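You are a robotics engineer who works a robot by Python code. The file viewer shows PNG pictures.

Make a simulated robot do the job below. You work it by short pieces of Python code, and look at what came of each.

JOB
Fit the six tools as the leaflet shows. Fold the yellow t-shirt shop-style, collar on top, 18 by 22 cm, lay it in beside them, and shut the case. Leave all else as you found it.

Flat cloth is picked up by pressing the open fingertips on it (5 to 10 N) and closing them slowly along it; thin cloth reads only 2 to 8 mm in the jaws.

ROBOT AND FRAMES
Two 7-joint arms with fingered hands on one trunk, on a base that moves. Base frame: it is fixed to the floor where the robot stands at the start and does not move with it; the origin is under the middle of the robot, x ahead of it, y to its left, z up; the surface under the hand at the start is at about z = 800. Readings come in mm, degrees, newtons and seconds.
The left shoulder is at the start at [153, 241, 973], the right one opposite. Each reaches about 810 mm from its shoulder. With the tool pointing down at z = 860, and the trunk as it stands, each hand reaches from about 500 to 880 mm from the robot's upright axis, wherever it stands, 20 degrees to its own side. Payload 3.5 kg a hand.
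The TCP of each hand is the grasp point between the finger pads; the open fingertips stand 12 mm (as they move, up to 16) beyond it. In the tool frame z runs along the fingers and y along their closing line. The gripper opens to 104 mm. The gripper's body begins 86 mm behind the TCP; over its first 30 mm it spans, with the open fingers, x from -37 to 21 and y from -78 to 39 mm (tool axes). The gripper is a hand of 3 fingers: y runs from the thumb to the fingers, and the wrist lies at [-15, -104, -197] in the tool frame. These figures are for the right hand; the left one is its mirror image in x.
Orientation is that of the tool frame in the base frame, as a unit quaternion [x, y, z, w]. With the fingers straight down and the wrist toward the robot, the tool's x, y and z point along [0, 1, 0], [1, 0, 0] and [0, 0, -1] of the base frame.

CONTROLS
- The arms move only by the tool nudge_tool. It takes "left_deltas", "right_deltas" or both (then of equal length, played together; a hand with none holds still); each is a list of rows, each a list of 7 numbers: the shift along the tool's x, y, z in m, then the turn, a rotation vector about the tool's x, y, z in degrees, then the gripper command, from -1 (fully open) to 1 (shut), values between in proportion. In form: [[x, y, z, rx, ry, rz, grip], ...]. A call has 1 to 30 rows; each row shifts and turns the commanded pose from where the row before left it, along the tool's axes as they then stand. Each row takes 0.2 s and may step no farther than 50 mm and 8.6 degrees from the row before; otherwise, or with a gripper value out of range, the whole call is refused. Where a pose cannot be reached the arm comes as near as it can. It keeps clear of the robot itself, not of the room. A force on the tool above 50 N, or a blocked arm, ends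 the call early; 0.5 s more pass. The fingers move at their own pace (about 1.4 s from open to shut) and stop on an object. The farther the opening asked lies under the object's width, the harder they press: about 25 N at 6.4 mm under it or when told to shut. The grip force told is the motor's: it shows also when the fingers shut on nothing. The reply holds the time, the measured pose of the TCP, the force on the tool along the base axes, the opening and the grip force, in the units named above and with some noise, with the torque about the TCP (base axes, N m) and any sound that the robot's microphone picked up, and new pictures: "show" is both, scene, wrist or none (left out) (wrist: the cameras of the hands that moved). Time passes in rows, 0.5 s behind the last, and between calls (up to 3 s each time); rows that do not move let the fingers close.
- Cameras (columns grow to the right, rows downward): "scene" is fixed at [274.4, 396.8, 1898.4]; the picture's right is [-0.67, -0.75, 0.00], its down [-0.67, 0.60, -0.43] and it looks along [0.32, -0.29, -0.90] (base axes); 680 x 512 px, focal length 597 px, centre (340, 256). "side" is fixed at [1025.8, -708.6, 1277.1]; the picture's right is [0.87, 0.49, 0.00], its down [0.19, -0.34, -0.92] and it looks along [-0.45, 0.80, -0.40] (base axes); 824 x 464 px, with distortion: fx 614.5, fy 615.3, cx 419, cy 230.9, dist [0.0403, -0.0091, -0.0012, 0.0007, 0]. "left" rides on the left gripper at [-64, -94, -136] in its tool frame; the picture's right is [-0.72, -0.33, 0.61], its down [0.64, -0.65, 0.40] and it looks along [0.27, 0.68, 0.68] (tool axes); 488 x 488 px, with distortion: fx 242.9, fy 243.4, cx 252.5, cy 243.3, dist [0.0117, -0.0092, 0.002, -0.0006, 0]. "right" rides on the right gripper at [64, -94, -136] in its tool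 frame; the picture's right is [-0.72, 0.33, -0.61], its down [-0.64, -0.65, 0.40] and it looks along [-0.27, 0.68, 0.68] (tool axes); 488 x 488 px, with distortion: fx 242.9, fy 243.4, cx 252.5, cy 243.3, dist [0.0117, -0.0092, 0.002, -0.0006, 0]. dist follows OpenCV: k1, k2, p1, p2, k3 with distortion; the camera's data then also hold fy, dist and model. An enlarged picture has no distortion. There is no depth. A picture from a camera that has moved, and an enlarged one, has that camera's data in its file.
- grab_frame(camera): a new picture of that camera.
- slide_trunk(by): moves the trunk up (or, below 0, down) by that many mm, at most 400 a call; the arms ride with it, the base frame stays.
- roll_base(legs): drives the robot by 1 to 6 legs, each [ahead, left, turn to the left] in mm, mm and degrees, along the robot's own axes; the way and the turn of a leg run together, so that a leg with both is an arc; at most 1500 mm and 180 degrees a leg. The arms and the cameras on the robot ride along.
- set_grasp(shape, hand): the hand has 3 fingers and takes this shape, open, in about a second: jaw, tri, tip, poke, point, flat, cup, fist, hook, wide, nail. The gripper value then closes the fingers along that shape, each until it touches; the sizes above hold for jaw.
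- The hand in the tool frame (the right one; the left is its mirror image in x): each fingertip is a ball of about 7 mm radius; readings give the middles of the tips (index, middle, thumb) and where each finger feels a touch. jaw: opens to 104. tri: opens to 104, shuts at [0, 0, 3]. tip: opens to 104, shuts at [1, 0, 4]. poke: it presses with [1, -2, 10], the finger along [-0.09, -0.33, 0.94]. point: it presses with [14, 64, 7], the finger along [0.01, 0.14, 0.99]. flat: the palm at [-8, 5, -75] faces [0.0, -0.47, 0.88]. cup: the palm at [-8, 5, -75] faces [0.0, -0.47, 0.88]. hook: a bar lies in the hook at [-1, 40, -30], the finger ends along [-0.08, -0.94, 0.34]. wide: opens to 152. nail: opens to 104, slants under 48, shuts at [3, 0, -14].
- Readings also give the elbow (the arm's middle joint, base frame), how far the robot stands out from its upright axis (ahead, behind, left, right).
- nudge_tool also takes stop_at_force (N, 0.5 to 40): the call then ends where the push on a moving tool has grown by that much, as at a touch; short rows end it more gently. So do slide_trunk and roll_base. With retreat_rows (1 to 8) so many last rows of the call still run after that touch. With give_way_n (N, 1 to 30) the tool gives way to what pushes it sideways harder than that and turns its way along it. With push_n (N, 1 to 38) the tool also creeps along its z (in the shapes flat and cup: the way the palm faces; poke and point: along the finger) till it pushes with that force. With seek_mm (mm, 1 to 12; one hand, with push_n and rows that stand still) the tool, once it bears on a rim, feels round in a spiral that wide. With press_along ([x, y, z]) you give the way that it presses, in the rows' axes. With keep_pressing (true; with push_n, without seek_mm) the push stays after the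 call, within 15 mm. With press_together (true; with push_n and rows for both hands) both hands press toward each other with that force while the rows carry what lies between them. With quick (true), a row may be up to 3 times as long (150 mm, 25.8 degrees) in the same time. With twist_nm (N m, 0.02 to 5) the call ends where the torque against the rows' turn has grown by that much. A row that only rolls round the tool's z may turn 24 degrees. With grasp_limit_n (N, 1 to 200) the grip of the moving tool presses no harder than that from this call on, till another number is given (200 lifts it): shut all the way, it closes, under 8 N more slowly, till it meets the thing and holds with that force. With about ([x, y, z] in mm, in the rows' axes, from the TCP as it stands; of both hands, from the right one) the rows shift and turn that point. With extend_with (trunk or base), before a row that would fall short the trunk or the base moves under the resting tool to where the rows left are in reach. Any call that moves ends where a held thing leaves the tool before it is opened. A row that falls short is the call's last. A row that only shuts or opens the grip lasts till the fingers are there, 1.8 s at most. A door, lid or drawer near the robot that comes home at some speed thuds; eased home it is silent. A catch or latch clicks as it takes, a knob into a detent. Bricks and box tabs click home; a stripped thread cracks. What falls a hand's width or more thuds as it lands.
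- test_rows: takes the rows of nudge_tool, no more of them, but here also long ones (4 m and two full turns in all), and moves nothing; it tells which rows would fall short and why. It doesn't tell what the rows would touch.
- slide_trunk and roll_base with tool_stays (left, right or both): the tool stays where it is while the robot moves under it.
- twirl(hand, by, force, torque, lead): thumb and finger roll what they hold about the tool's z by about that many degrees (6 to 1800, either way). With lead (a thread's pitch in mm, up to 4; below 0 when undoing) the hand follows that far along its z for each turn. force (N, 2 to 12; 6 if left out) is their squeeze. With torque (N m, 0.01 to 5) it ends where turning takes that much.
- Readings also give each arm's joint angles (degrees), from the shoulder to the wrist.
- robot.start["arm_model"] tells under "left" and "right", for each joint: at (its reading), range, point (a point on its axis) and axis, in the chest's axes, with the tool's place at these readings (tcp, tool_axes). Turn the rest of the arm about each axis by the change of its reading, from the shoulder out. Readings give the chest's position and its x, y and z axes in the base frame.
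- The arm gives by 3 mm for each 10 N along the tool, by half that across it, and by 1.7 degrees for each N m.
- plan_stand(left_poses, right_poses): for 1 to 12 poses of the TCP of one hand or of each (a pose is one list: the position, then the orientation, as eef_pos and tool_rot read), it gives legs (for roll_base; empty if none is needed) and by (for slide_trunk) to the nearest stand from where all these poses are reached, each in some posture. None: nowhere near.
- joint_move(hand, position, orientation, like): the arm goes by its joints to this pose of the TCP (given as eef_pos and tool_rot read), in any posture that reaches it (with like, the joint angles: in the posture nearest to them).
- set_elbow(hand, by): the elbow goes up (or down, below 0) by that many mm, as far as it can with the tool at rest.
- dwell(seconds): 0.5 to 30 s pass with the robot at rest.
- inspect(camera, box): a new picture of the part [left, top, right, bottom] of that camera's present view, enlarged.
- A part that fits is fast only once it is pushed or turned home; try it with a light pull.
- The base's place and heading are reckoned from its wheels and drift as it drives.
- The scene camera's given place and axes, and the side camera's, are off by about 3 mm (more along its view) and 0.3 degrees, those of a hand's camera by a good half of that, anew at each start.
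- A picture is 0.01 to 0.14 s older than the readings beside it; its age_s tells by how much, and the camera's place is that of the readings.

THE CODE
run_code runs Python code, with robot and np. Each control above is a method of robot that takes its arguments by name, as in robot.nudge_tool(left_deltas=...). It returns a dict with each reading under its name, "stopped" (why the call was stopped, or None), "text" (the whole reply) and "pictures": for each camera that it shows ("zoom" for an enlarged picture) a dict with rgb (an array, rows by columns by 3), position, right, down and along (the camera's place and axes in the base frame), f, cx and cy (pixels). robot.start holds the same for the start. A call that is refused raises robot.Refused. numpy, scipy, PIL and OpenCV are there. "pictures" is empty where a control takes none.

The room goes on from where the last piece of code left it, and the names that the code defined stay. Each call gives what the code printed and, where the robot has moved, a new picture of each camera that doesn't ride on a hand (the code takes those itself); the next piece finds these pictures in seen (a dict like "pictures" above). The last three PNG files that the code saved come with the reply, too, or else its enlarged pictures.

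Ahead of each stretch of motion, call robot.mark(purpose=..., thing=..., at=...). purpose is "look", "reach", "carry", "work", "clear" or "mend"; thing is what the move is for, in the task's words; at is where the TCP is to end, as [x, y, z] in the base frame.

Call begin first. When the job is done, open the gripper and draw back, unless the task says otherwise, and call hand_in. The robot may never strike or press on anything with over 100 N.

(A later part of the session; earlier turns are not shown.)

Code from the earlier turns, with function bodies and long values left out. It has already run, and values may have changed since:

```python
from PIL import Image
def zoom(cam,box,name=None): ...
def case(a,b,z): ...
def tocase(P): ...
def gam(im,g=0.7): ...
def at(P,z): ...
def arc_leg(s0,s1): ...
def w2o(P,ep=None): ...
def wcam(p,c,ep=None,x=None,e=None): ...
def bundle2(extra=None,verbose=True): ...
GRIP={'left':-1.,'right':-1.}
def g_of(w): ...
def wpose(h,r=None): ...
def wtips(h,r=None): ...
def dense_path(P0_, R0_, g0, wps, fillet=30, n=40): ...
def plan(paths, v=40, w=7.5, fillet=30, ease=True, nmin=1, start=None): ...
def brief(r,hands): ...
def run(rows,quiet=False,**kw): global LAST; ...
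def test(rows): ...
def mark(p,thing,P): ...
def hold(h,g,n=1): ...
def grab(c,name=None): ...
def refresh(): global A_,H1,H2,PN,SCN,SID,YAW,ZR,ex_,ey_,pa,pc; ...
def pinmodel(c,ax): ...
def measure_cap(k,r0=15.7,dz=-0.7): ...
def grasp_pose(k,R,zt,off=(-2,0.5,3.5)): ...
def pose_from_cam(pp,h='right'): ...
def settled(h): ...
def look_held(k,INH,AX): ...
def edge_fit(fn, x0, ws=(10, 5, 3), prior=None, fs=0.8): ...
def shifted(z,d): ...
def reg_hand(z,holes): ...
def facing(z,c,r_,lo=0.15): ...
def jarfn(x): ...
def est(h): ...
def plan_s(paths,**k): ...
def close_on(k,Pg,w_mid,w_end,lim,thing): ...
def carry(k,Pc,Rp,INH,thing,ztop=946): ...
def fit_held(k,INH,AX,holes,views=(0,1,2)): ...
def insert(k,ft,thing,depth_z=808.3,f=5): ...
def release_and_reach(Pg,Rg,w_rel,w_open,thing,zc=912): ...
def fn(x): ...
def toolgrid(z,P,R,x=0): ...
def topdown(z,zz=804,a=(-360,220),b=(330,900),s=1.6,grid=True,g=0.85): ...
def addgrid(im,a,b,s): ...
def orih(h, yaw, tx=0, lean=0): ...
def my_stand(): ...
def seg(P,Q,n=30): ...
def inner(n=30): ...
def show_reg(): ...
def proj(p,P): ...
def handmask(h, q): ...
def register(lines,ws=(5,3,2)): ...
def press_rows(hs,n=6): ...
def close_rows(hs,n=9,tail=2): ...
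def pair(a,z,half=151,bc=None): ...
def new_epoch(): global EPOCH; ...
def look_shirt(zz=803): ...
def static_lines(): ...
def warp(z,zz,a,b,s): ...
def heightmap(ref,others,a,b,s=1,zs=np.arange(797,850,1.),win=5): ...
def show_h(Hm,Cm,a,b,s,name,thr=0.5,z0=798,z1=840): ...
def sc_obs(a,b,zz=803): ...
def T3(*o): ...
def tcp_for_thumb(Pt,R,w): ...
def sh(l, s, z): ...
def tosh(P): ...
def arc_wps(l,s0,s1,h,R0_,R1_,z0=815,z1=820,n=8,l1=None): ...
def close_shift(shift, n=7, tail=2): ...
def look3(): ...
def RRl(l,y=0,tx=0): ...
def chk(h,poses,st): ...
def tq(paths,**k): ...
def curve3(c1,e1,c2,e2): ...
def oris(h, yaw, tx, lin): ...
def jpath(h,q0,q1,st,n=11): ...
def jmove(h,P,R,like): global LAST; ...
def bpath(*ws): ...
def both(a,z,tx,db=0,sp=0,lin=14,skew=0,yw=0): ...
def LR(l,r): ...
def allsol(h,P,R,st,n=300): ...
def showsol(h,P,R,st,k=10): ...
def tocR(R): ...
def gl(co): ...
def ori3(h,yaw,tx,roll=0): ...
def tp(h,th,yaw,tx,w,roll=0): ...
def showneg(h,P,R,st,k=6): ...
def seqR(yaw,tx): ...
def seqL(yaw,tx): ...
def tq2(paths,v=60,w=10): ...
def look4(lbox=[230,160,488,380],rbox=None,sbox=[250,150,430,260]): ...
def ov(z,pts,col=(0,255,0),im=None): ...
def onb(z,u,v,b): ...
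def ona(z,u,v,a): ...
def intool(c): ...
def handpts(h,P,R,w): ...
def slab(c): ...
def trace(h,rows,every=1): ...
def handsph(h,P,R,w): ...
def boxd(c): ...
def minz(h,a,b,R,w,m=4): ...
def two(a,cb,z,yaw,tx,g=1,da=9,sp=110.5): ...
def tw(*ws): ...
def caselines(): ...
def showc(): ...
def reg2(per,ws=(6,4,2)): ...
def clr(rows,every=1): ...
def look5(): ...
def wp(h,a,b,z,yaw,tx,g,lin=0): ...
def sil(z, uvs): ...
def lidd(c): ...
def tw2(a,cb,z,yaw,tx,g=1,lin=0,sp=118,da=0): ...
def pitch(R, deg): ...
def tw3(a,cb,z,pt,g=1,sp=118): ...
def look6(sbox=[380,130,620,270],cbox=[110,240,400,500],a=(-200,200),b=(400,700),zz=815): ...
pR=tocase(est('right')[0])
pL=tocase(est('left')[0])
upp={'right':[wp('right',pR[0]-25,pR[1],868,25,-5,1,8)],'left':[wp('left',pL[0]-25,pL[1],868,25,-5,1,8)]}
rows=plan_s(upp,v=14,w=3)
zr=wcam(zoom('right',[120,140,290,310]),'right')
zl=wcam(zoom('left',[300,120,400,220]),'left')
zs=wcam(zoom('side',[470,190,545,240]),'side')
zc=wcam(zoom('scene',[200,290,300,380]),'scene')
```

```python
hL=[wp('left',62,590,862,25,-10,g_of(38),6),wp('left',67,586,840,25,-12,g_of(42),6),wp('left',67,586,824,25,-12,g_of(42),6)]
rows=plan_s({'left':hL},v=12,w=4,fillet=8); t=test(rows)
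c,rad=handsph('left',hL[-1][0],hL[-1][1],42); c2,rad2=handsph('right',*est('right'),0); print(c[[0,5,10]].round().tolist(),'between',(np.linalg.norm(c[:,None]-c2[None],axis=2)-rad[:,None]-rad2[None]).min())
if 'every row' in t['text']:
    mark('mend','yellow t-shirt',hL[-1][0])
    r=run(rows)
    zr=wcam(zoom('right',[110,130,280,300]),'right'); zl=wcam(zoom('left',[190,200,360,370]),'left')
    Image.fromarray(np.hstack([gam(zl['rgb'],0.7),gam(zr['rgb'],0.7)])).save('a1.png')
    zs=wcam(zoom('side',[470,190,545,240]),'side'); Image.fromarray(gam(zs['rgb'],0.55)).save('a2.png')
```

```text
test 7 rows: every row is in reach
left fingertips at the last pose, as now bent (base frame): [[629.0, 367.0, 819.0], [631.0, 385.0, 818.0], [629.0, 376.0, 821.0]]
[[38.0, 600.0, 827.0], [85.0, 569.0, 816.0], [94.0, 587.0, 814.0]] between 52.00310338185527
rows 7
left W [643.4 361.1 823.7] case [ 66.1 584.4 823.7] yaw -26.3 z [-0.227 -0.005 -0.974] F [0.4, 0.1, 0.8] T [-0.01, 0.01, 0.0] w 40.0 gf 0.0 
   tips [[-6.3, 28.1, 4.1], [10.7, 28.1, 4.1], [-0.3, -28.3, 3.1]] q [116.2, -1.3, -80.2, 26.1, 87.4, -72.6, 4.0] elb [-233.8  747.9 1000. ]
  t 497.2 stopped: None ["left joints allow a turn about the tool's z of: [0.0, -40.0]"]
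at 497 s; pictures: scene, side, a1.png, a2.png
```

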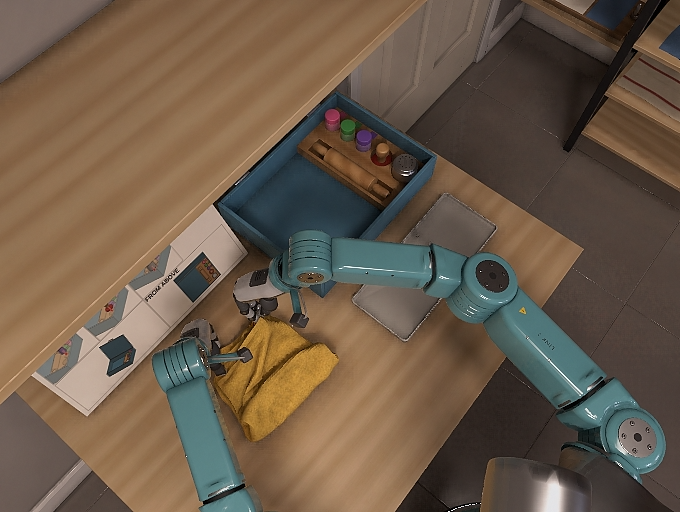

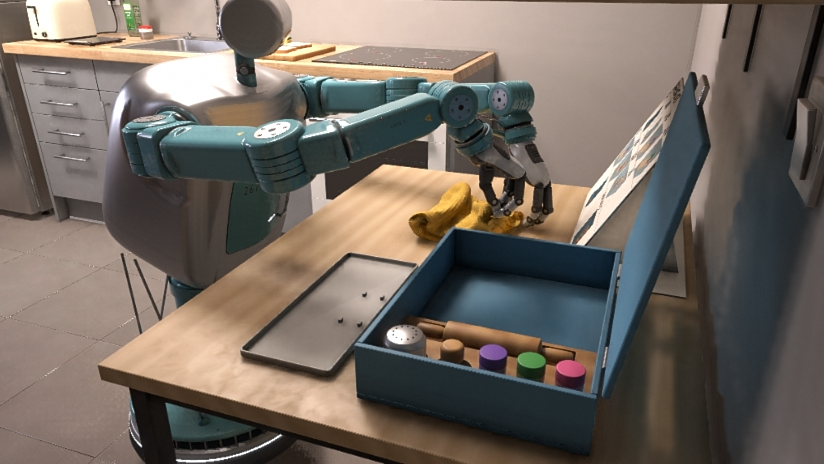

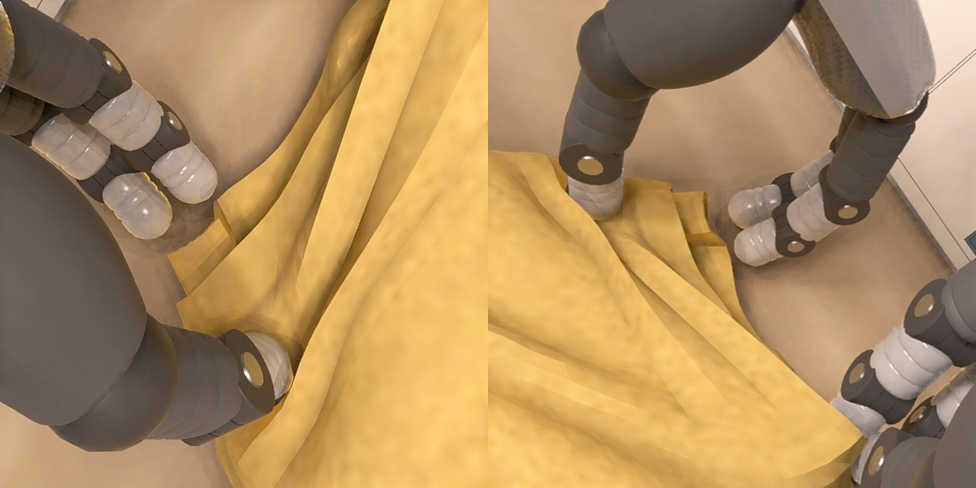

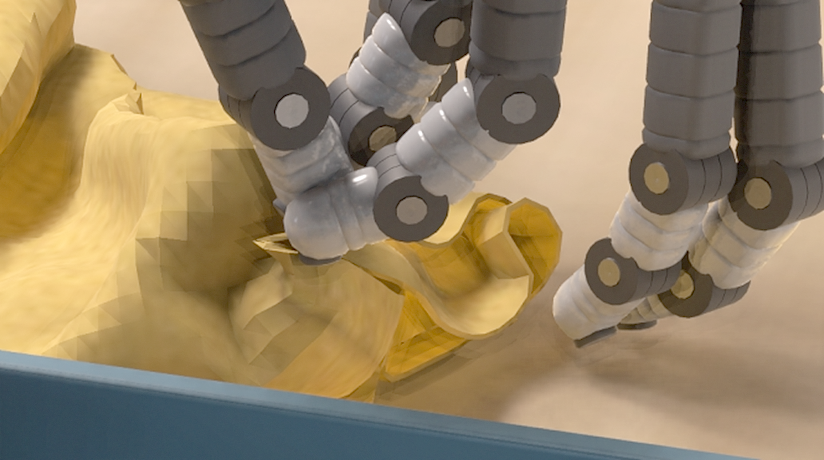

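```python
r=run(close_shift({'left':-12},n=6,tail=2))
pL=tocase(est('left')[0]); print(pL)
upp={'left':[wp('left',38,596,869,25,-5,1,8)]}
rows=plan_s(upp,v=14,w=3)
r=run(rows)
zr=wcam(zoom('right',[110,110,300,300]),'right'); zl=wcam(zoom('left',[190,130,410,350]),'left')
Image.fromarray(np.hstack([gam(zl['rgb'],0.7),gam(zr['rgb'],0.7)])).save('a1.png')
zs=wcam(zoom('side',[460,175,560,240]),'side'); Image.fromarray(gam(zs['rgb'],0.55)).save('a2.png')
```

```text
rows 8
left W [632.5 364.5 825.8] case [ 55.8 589.5 825.8] yaw -26.3 z [-0.227 -0.005 -0.974] F [0.2, -0.1, 1.4] T [-0.03, -0.01, 0.02] w 0.0 gf 19.1 
   tips [[-6.6, 3.8, 4.8], [10.9, 2.9, 5.5], [0.4, -10.5, 5.3]] q [115.7, 4.3, -80.7, 37.5, 86.3, -73.1, 10.0] elb [-230.5  780.1  996.4]
  t 499.3 stopped: None ['left_mean force: [-0.15, -0.23, 0.36]', 'right_mean force: [0.03, 0.07, -0.39]', "left joints allow a turn about the tool's z of: [10.0, -50.0]"]
[ 56.3 589.7 825.5]
rows 5
left W [613.6 368.  869.4] case [ 37.6 595.9 869.4] yaw -25.6 z [-0.139 -0.09  -0.986] F [0.6, -0.1, 0.2] T [0.04, 0.0, -0.01] w 0.0 gf 24.9 
   tips [[-7.3, 0.5, 4.0], [10.0, -2.2, 2.7], [2.6, -1.9, 1.6]] q [118.4, 16.8, -80.7, 60.5, 85.7, -70.1, 22.7] elb [-233.2  846.8 1009.6]
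  t 501.6 stopped: None ["left joints allow a turn about the tool's z of: [40.0, -70.0]"]
at 502 s; pictures: scene, side, a1.png, a2.png
```

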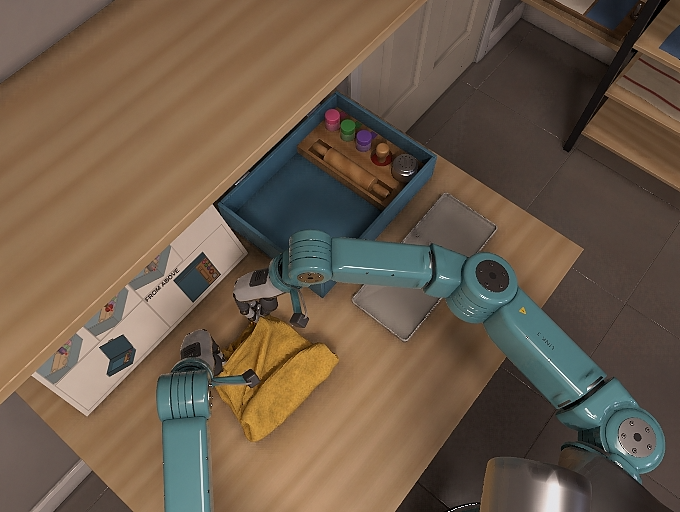

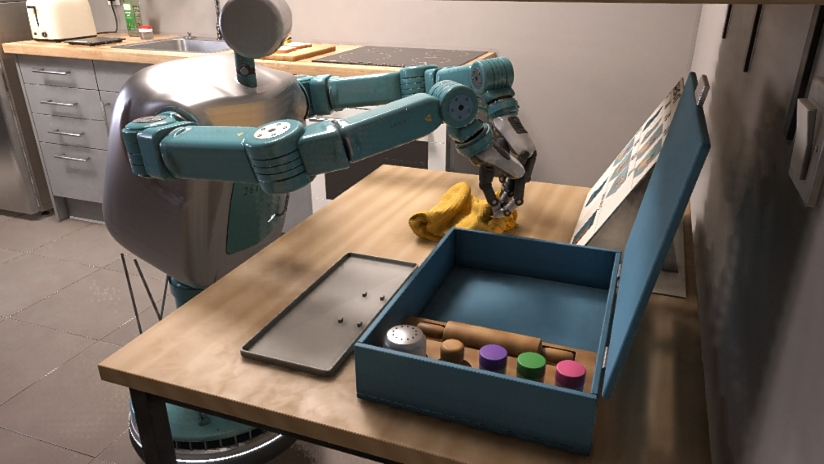

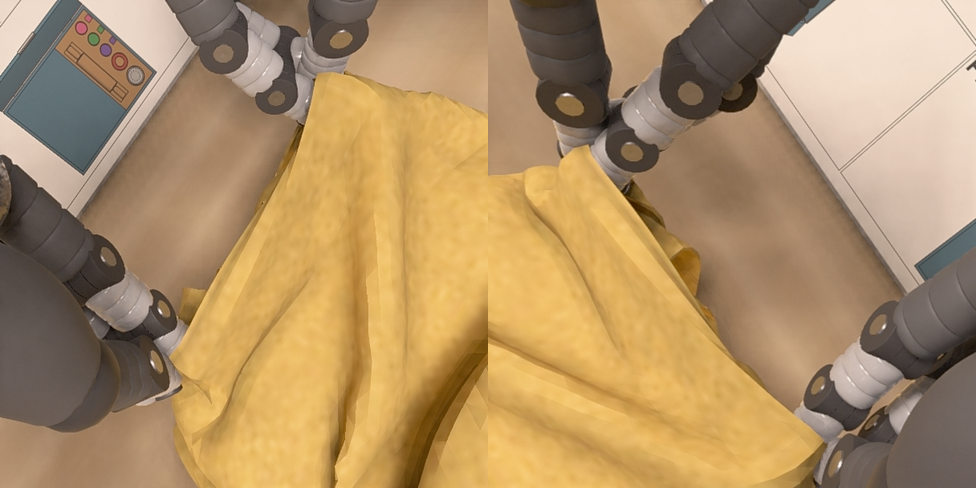

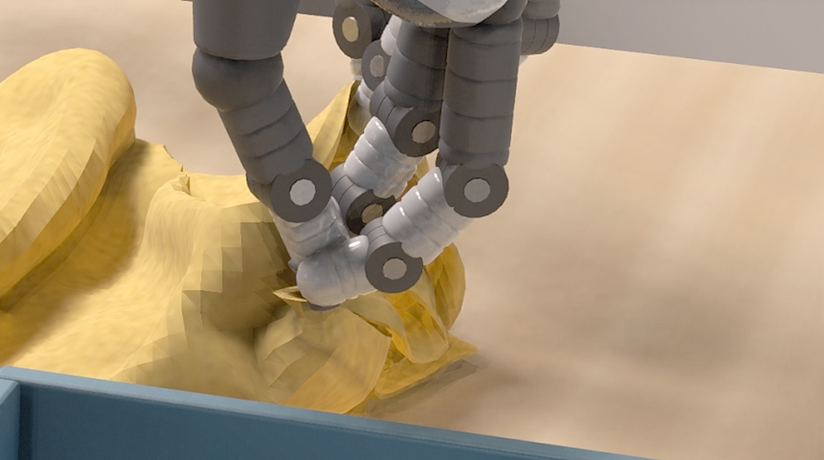

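```python
pl1=[tw2(-20,537,890,25,6,lin=8,sp=119),tw2(-120,538,897,25,22,lin=8,sp=119)]
rows=plan_s(tw(*pl1),v=15,w=4,fillet=30); t=test(rows)
if 'every row' in t['text']:
    mark('work','yellow t-shirt',pl1[-1]['right'][0])
    r=run(rows); look6(sbox=[380,130,600,260])
```

```text
test 13 rows: every row is in reach
left fingertips at the last pose, as now bent (base frame): [[442.0, 349.0, 893.0], [443.0, 366.0, 891.0], [441.0, 359.0, 892.0]]
right fingertips at the last pose, as now bent (base frame): [[463.0, 250.0, 896.0], [471.0, 231.0, 895.0], [467.0, 238.0, 898.0]]
rows 13
right W [474.6 227.  897.4] case [-121.4  477.9  897.4] yaw 21.7 z [ 0.288  0.274 -0.918] F [-0.1, 1.2, -0.1] T [-0.04, -0.01, -0.01] w 0.0 gf 25.5 
   tips [[9.8, 7.5, 3.7], [-11.1, 4.1, 0.5], [-2.5, 4.8, -0.7]] q [112.6, 46.5, -76.2, 131.7, 49.4, -67.2, 71.0] elb [-310.   104.8  983.1]
left W [456.6 346.2 895.4] case [-120.8  598.4  895.4] yaw -21.6 z [ 0.292 -0.276 -0.916] F [0.6, -0.7, -0.5] T [-0.01, 0.0, 0.03] w 0.0 gf 25.0 
   tips [[-7.3, 0.5, 4.0], [10.0, -2.2, 2.7], [2.6, -1.9, 1.6]] q [116.0, 44.7, -80.2, 132.0, 47.6, -68.3, 76.0] elb [-294.1  977.3  995.6]
  t 505.4 stopped: None ["left joints allow a turn about the tool's z of: [230.0, -100.0]", "right joints allow a turn about the tool's z of: [110.0, -220.0]"]
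at 506 s; pictures: scene, side, zs.png, zc.png, z0.png
```

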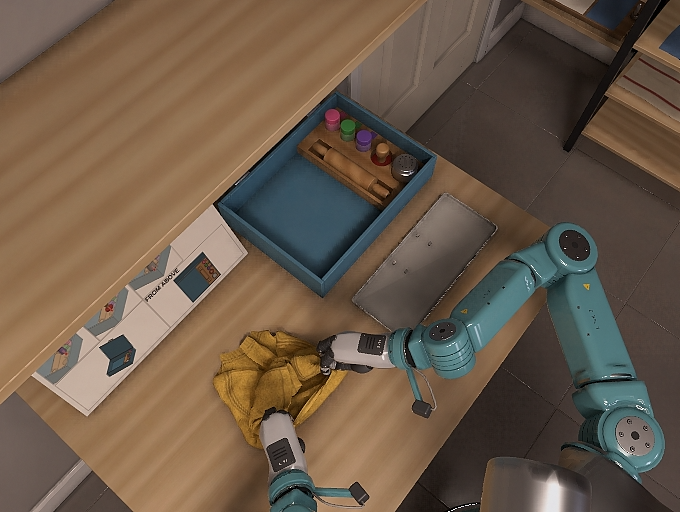

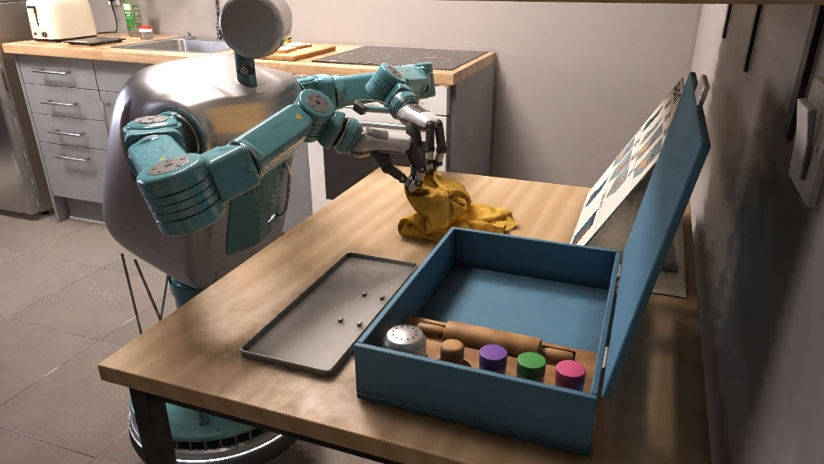

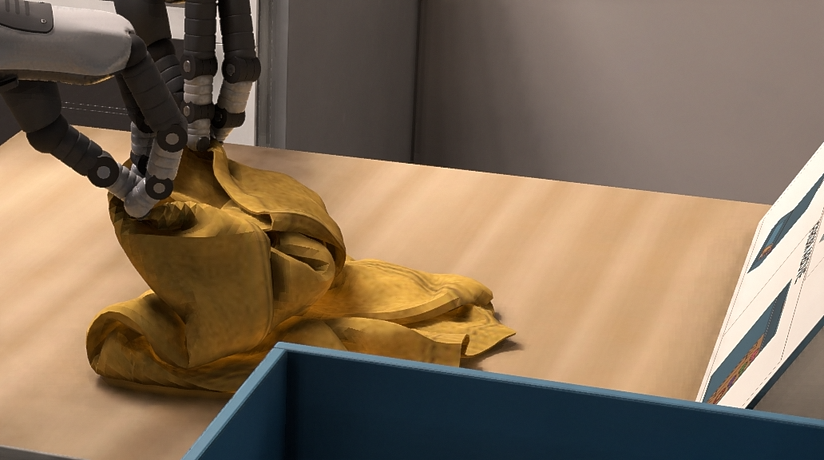

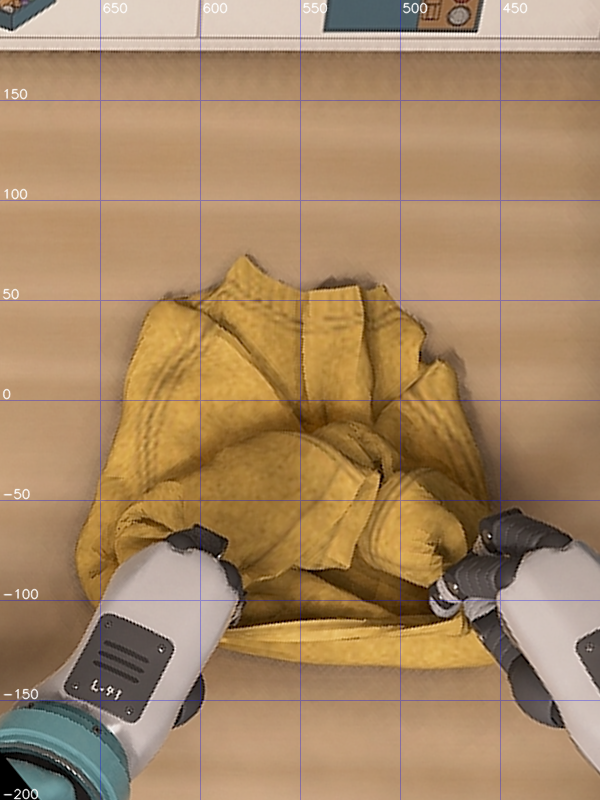

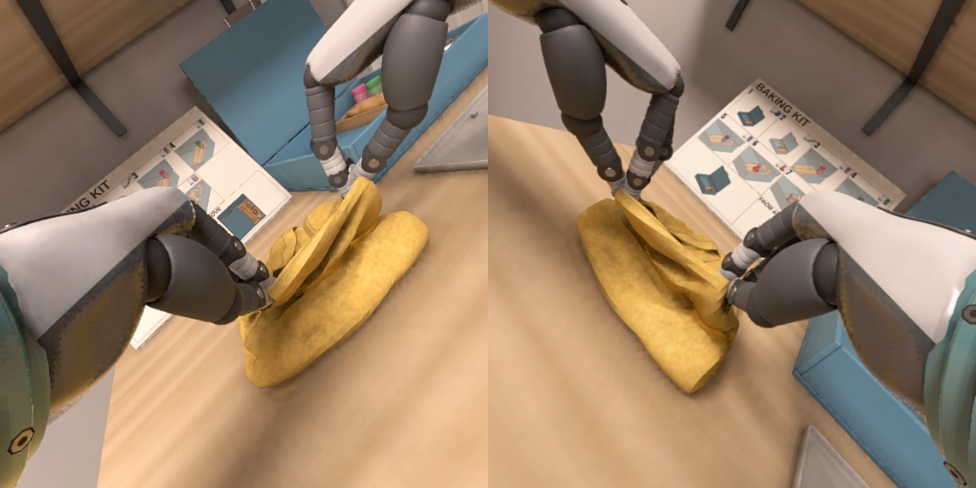

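```python
s0=my_stand(); s1=(s0[0]-190,545,0); leg=arc_leg(s0,s1); print(leg)
mark('work','yellow t-shirt',case(-311,478,897))
r=robot.roll_base(legs=[leg]); LAST=r; new_epoch(); brief(r,['right','left']); print(my_stand())
look6(sbox=[300,130,560,280],cbox=[150,260,460,512],a=(-360,120),b=(400,700))
```

```text
[-189.9538623837047, -7.849274219068571, 0.7535114791082833]
right W [288.9 202.1 897.3] case [-308.7  481.7  897.3] yaw 22.9 z [ 0.283  0.279 -0.918] F [-0.1, 1.0, -0.2] T [-0.03, 0.03, -0.01] w 0.0 gf 25.2 
   tips [[9.8, 7.5, 3.7], [-11.1, 4.1, 0.5], [-2.5, 4.8, -0.7]] q [112.7, 46.4, -76.2, 131.6, 49.5, -67.2, 70.9] elb [-492.4  103.8  981.6]
left W [267.6 320.1 895.7] case [-311.6  601.7  895.7] yaw -20.8 z [ 0.294 -0.271 -0.916] F [1.3, -1.0, 0.2] T [0.07, -0.04, 0.01] w 0.0 gf 24.3 
   tips [[-7.3, 0.5, 4.0], [10.0, -2.2, 2.7], [2.6, -1.9, 1.6]] q [116.0, 44.7, -80.1, 132.0, 47.8, -68.3, 75.9] elb [-490.2  975.5  993.7]
  t 507.6 stopped: None []
(np.float64(-873.9), np.float64(544.5), np.float64(0.44648852089171776))
at 509 s; pictures: scene, side, zs.png, zc.png, z0.png
```

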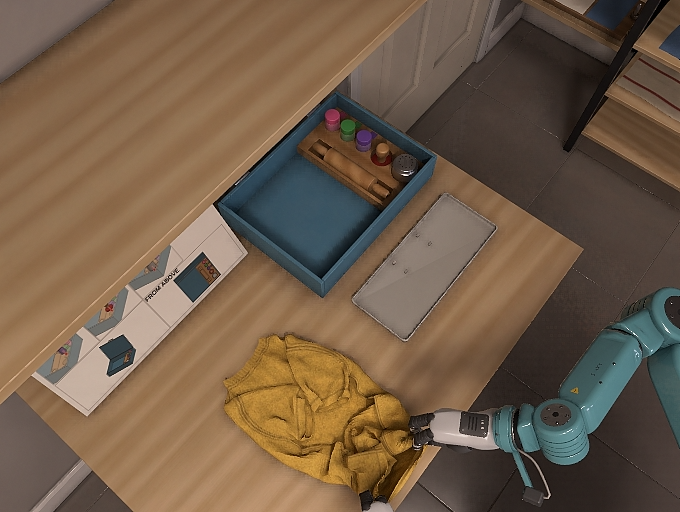

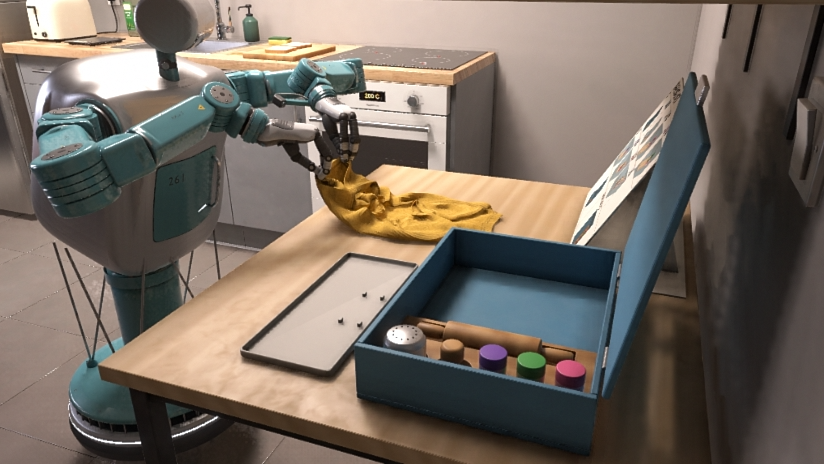

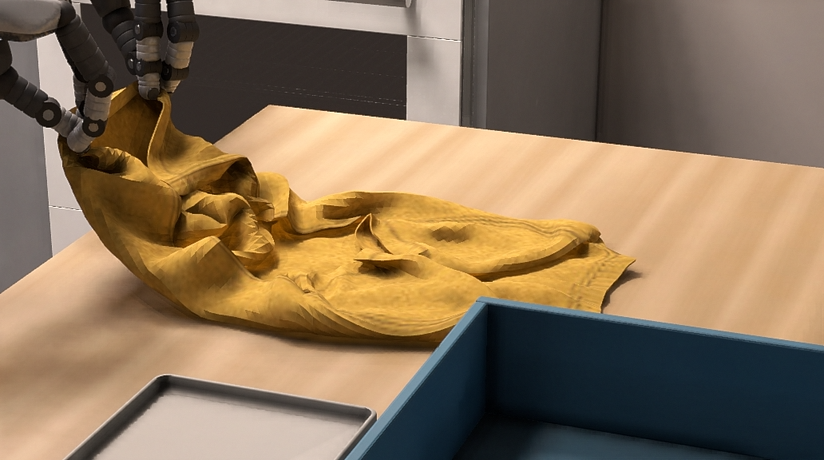

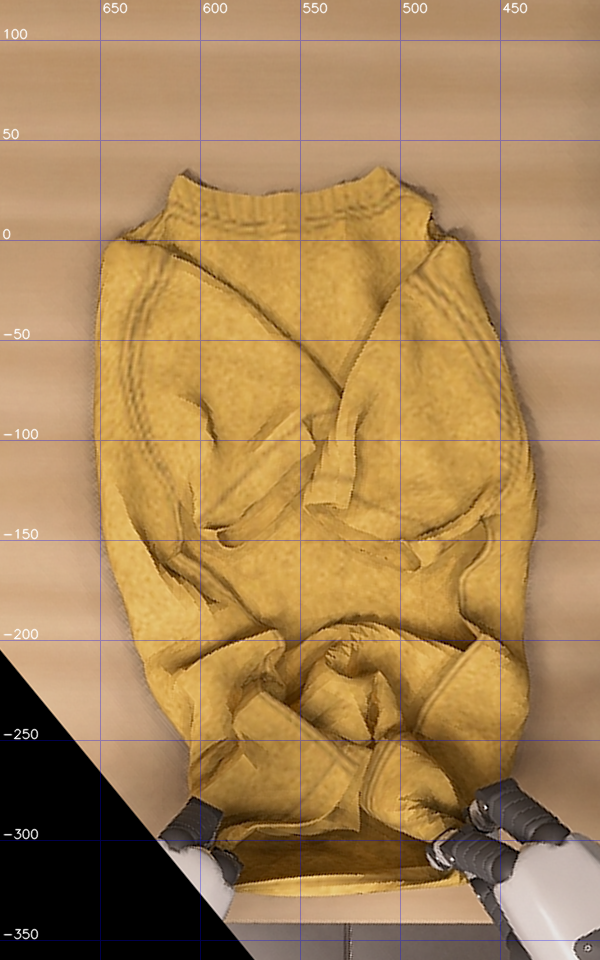

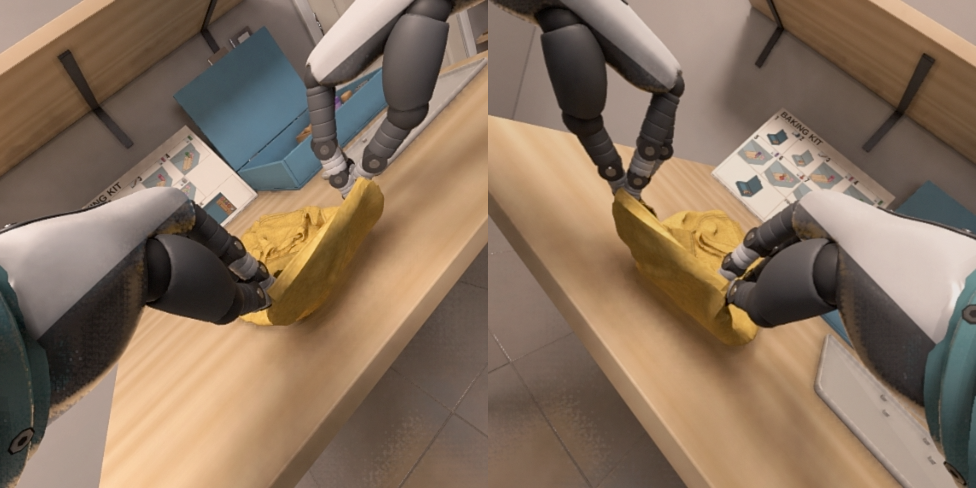

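```python
ld=[tw2(-348,541,860,30,14,lin=8,sp=121),tw2(-368,541,818,35,6,lin=8,sp=122),tw2(-370,541,820,35,6,g_of(30),lin=8,sp=124),tw2(-330,541,920,45,6,g_of(40),lin=6,sp=190)]
rows=plan_s(tw(*ld),v=15,w=5,fillet=6); t=test(rows)
if 'every row' in t['text']:
    mark('work','yellow t-shirt',ld[1]['right'][0])
    r=run(rows); look6(sbox=[300,130,560,280],cbox=[150,260,460,512],a=(-380,100),b=(400,700))
```

```text
test 18 rows: every row is in reach
left fingertips at the last pose, as now bent (base frame): [[226.0, 350.0, 916.0], [234.0, 366.0, 916.0], [230.0, 360.0, 917.0]]
right fingertips at the last pose, as now bent (base frame): [[258.0, 181.0, 917.0], [272.0, 167.0, 917.0], [267.0, 172.0, 920.0]]
rows 18
right W [271.5 163.2 919.1] case [-331.9  446.   919.1] yaw 44.2 z [-0.003  0.153 -0.988] F [0.2, 0.6, -0.8] T [0.03, 0.0, 0.01] w 38.8 gf 0.1 
   tips [[6.1, 27.0, 4.4], [-10.9, 27.1, 4.4], [-0.1, -27.1, 2.8]] q [118.0, 48.8, -71.5, 116.5, 90.3, -67.5, 28.9] elb [-505.6   94.2 1005.9]
left W [243.2 350.7 919.6] case [-331.1  635.6  919.6] yaw -44.5 z [-0.001 -0.147 -0.989] F [-0.7, 0.5, -0.5] T [0.0, -0.01, 0.01] w 38.4 gf 0.0 
   tips [[-5.9, 27.0, 4.1], [10.5, 27.1, 4.1], [0.1, -27.1, 2.6]] q [121.5, 47.9, -75.8, 115.9, 91.1, -65.2, 29.4] elb [-506.4  990.5 1021.3]
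  t 513.3 stopped: None ["left joints allow a turn about the tool's z of: [170.0, -180.0]", "right joints allow a turn about the tool's z of: [180.0, -170.0]"]
at 513 s; pictures: scene, side, zs.png, zc.png, z0.png
```

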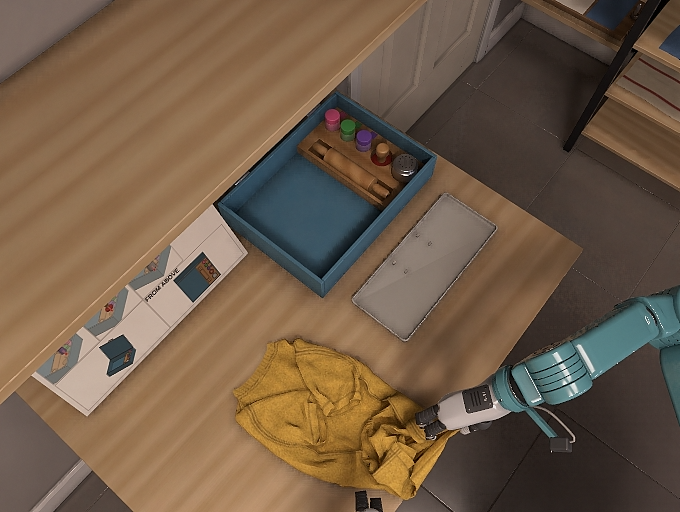

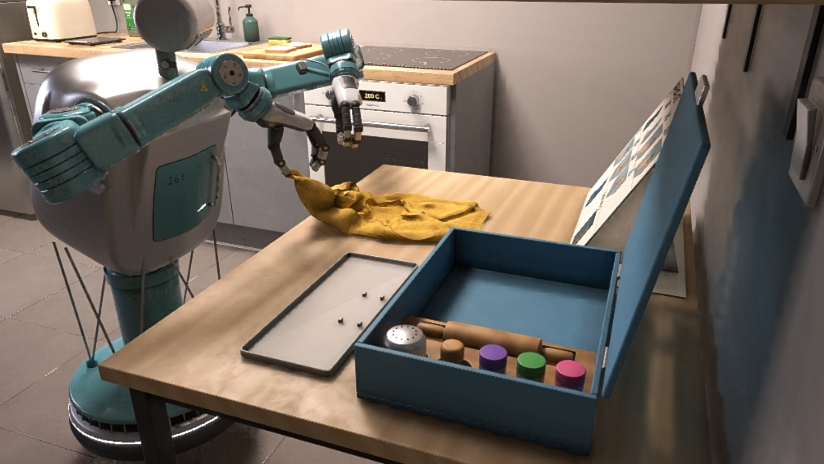

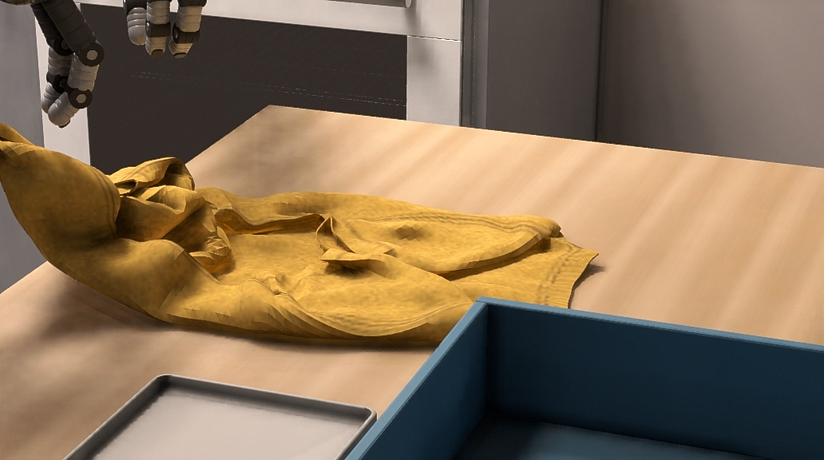

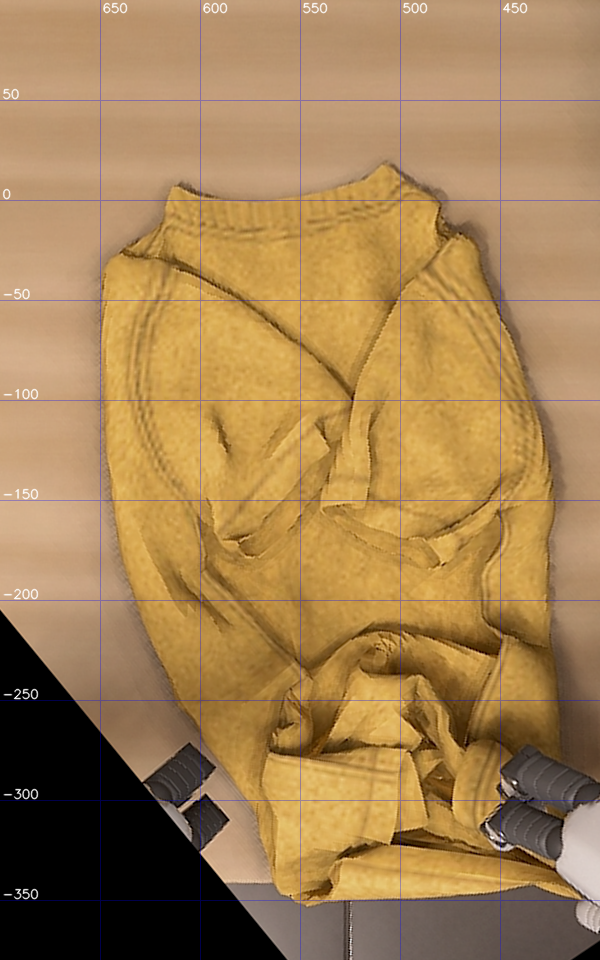

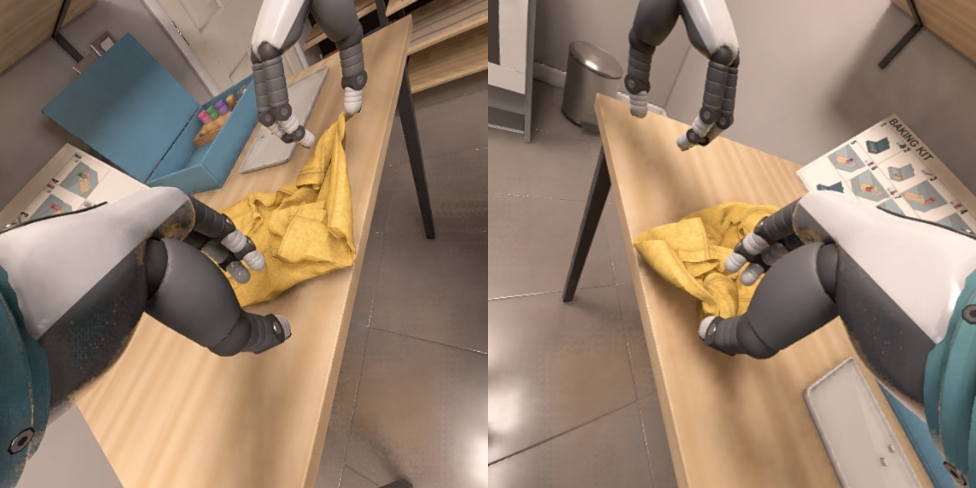

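```python
zl=wcam(zoom('left',[310,75,390,155]),'left'); zr=wcam(zoom('right',[175,280,275,380]),'right')
Image.fromarray(np.hstack([gam(zl['rgb'],0.7),gam(zr['rgb'],0.7)])).save('a1.png')
zs=wcam(zoom('side',[265,145,345,200]),'side'); Image.fromarray(gam(zs['rgb'],0.55)).save('a2.png')
print([tocase(p) for p in wtips('right')])
```

```text
[array([-316.9,  469.7,  918.2]), array([-304.9,  457.8,  916.3]), array([-351.1,  427.6,  913.4])]
at 513 s; pictures: a1.png, a2.png
```

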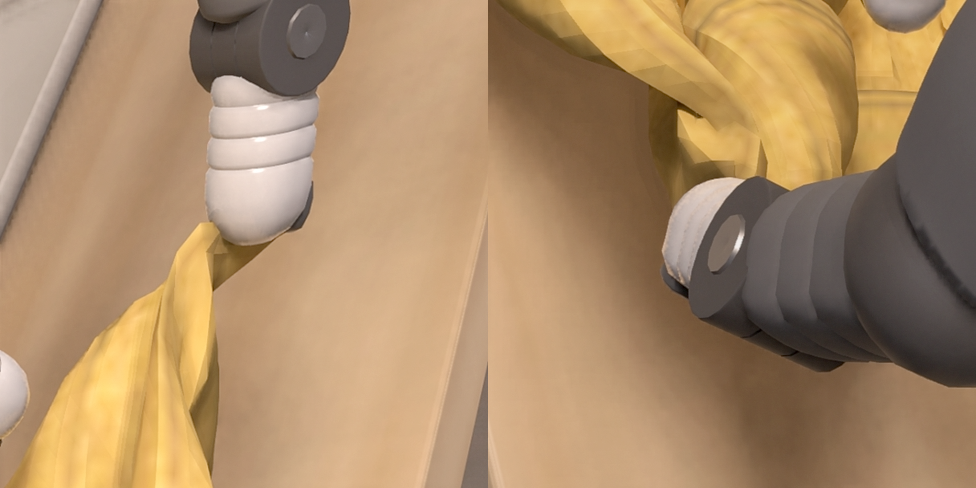

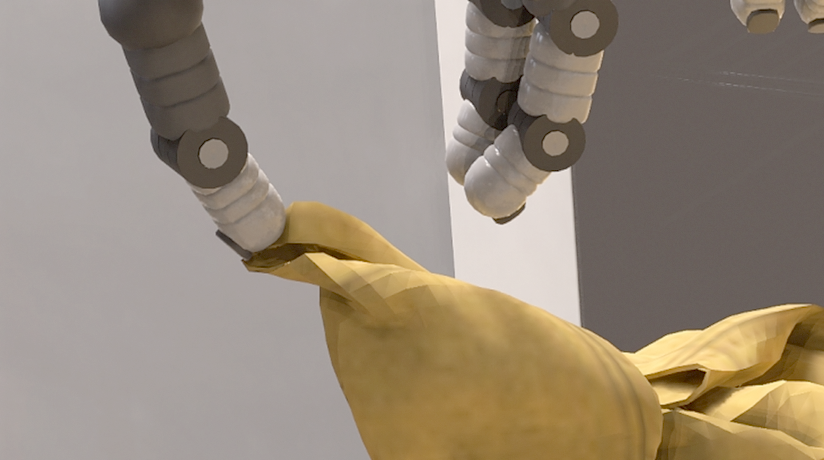

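```python
gr=GRIP['right']
pn={'left':[wp('left',-333,570,880,45,4,g_of(12),4),wp('left',-332,547,845,45,2,g_of(8),4),wp('left',-332,547,821,45,2,g_of(8),4)],
    'right':[wp('right',-330,441,890,45,6,gr,6),wp('right',-329,436,860,45,6,gr,6),wp('right',-328,434,845,45,6,gr,6)]}
rows=plan_s(pn,v=18,w=5,fillet=12); t=test(rows); clr(rows,3)
if 'every row' in t['text']:
    mark('mend','yellow t-shirt',pn['left'][-1][0])
    r=run(rows)
    r=run(press_rows(['left'],5),push_n=5,keep_pressing=True)
    look6(sbox=[260,130,500,270],cbox=[150,260,460,512],a=(-380,100),b=(380,700))
```

```text
test 10 rows: every row is in reach
left fingertips at the last pose, as now bent (base frame): [[262.0, 249.0, 818.0], [272.0, 263.0, 817.0], [221.0, 285.0, 816.0]]
right fingertips at the last pose, as now bent (base frame): [[278.0, 183.0, 844.0], [291.0, 173.0, 842.0], [251.0, 136.0, 839.0]]
0 r [-331.0, 446.0, 916.0] 303.7 l [-331.0, 628.0, 915.0] 373.2 between 96
3 r [-330.0, 442.0, 897.0] 297.8 l [-332.0, 586.0, 890.0] 348.7 between 60
6 r [-329.0, 437.0, 868.0] 291.0 l [-332.0, 553.0, 855.0] 329.2 between 36
9 r [-328.0, 434.0, 845.0] 287.3 l [-332.0, 547.0, 821.0] 325.5 between 32
rows 10
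left W [257.  262.8 820.9] case [-330.8  546.6  820.9] yaw -44.7 z [-0.022 -0.076 -0.997] F [0.3, 0.7, 0.0] T [0.02, 0.03, 0.0] w 6.9 gf 0.1 
   tips [[-6.2, 11.1, 4.2], [10.5, 11.2, 4.5], [-0.1, -11.8, 3.1]] q [116.1, 31.4, -87.0, 114.1, 72.0, -61.0, 45.0] elb [-452.   918.8  994.2]
right W [278.4 152.1 844.7] case [-326.8  433.9  844.7] yaw 44.3 z [ 0.004  0.144 -0.99 ] F [-0.4, -0.3, -0.8] T [0.0, -0.01, 0.0] w 38.9 gf 0.2 
   tips [[6.1, 27.0, 4.4], [-10.9, 27.1, 4.4], [-0.1, -27.1, 2.8]] q [110.5, 53.5, -77.2, 120.9, 81.9, -59.1, 27.9] elb [-523.1   79.   975.3]
  t 515.9 stopped: None ["left joints allow a turn about the tool's z of: [180.0, -170.0]", "right joints allow a turn about the tool's z of: [180.0, -180.0]"]
rows 5
left W [257.6 262.6 815.2] case [-330.3  546.3  815.2] yaw -44.6 z [-0.019 -0.078 -0.997] F [0.1, 0.7, 3.6] T [0.0, -0.07, 0.0] w 7.2 gf 0.0 
   tips [[-6.2, 11.1, 4.2], [10.5, 11.2, 4.5], [-0.1, -11.8, 3.1]] q [115.3, 31.4, -87.3, 114.3, 70.8, -60.5, 45.3] elb [-452.5  917.3  991.9]
  t 517.0 stopped: None ['left_mean force: [0.04, 0.19, 1.17]', 'left_still pressing with: 5', 'right_mean force: [-0.28, -0.21, 0.15]', "left joints allow a turn about the tool's z of: [180.0, -170.0]"]
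at 517 s; pictures: scene, side, zs.png, zc.png, z0.png
```

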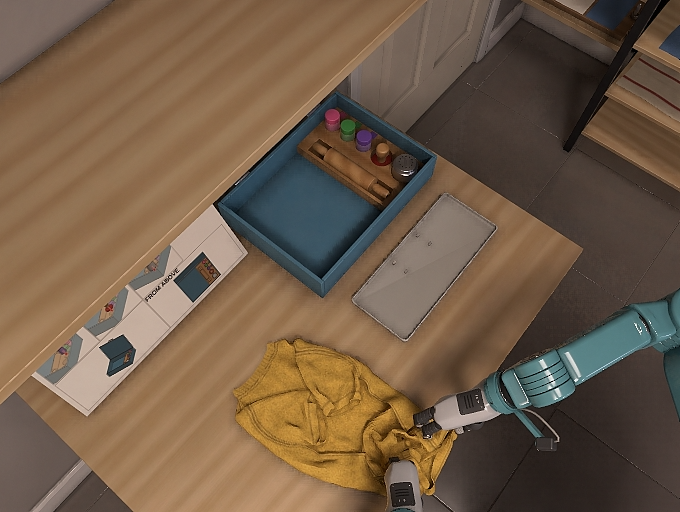

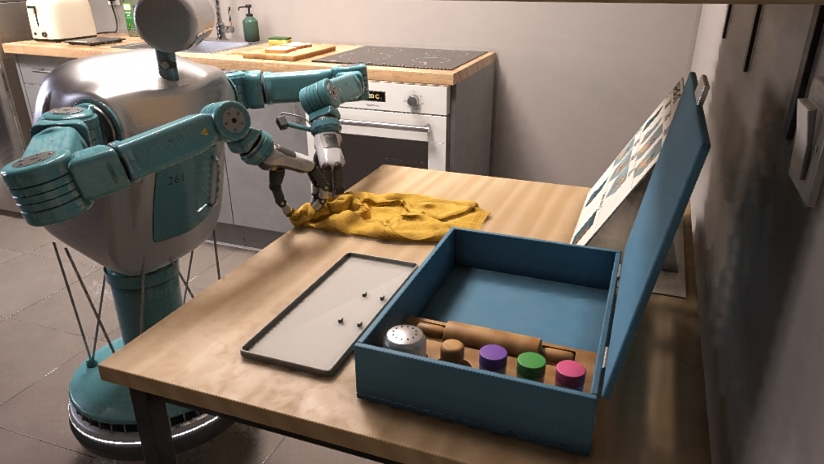

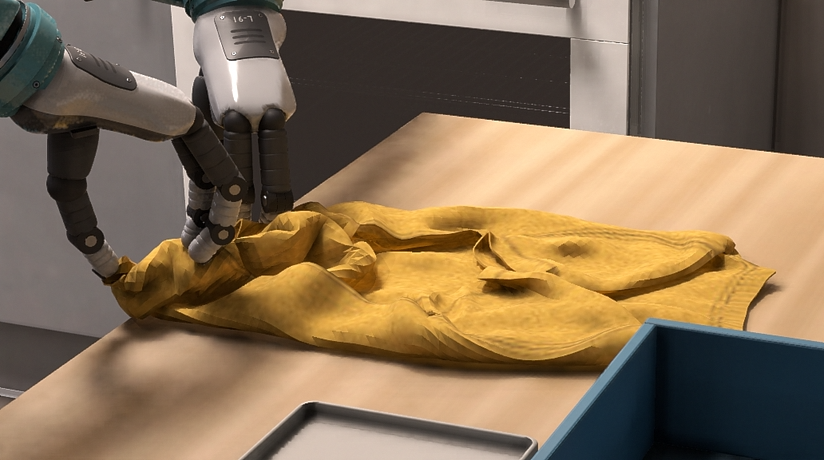

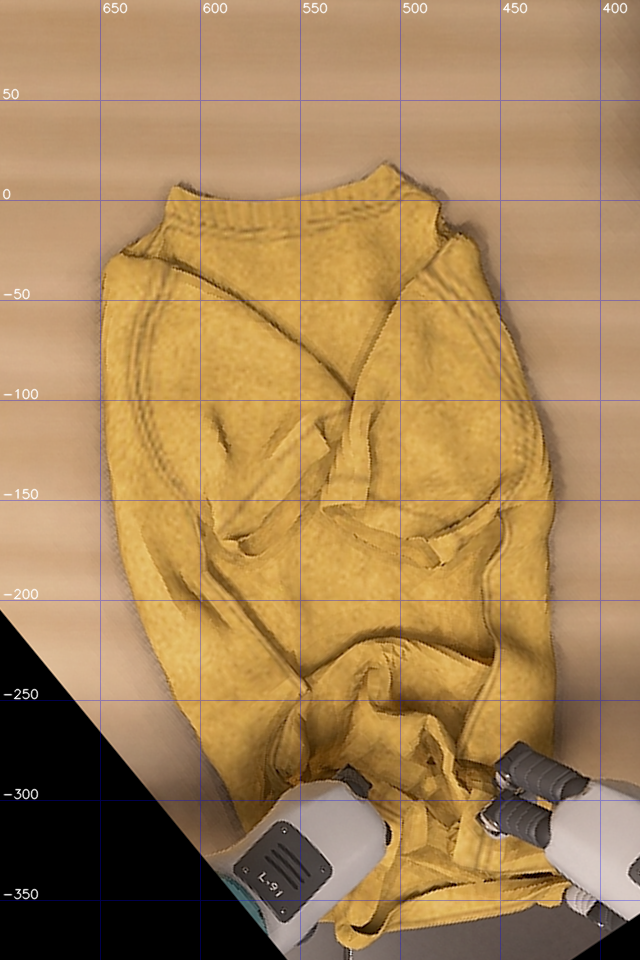

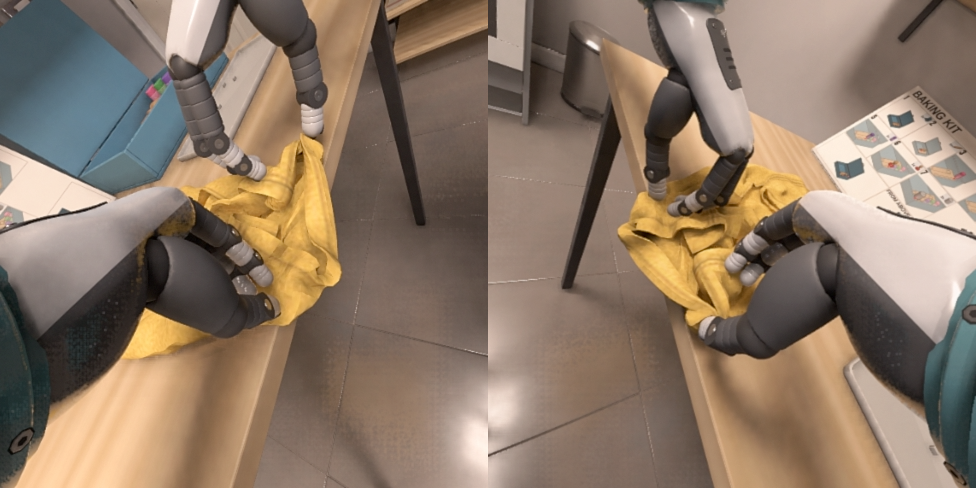

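```python
pu={'right':[wp('right',-340,390,868,45,6,gr,6)]}
rows=plan_s(pu,v=6,w=5,ease=False); t=test(rows)
mark('mend','yellow t-shirt',pu['right'][0][0])
r=run(rows,stop_at_force=7); brief(r,['left'])
look6(sbox=[240,130,480,270],cbox=[150,260,480,512],a=(-400,100),b=(340,700))
```

```text
test 9 rows: every row is in reach
right fingertips at the last pose, as now bent (base frame): [[272.0, 138.0, 867.0], [286.0, 128.0, 865.0], [245.0, 90.0, 861.0]]
rows 9
right W [270.4 104.8 867.5] case [-342.   388.5  867.5] yaw 44.3 z [ 0.006  0.144 -0.99 ] F [0.1, 1.4, -1.2] T [0.01, -0.03, 0.0] w 39.1 gf 0.0 
   tips [[6.1, 27.0, 4.4], [-10.9, 27.1, 4.4], [1.4, -27.1, 2.5]] q [111.5, 61.8, -73.4, 122.9, 90.0, -61.2, 20.9] elb [-555.3   50.4  981.8]
  t 519.6 stopped: None ['left_still pressing with: 5', "right joints allow a turn about the tool's z of: [180.0, -180.0]"]
left W [256.5 262.2 817. ] case [-331.4  546.1  817. ] yaw -44.5 z [-0.015 -0.078 -0.997] F [0.7, -0.4, 5.6] T [0.0, -0.09, 0.01] w 8.6 gf 0.1 
   tips [[-5.5, 12.3, 3.6], [10.5, 11.2, 4.5], [-0.1, -11.8, 3.1]] q [115.3, 31.4, -87.2, 114.4, 70.6, -60.5, 45.5] elb [-452.5  917.3  991.9]
  t 519.6 stopped: None ['left_still pressing with: 5', "right joints allow a turn about the tool's z of: [180.0, -180.0]"]
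at 520 s; pictures: scene, side, zs.png, zc.png, z0.png
```

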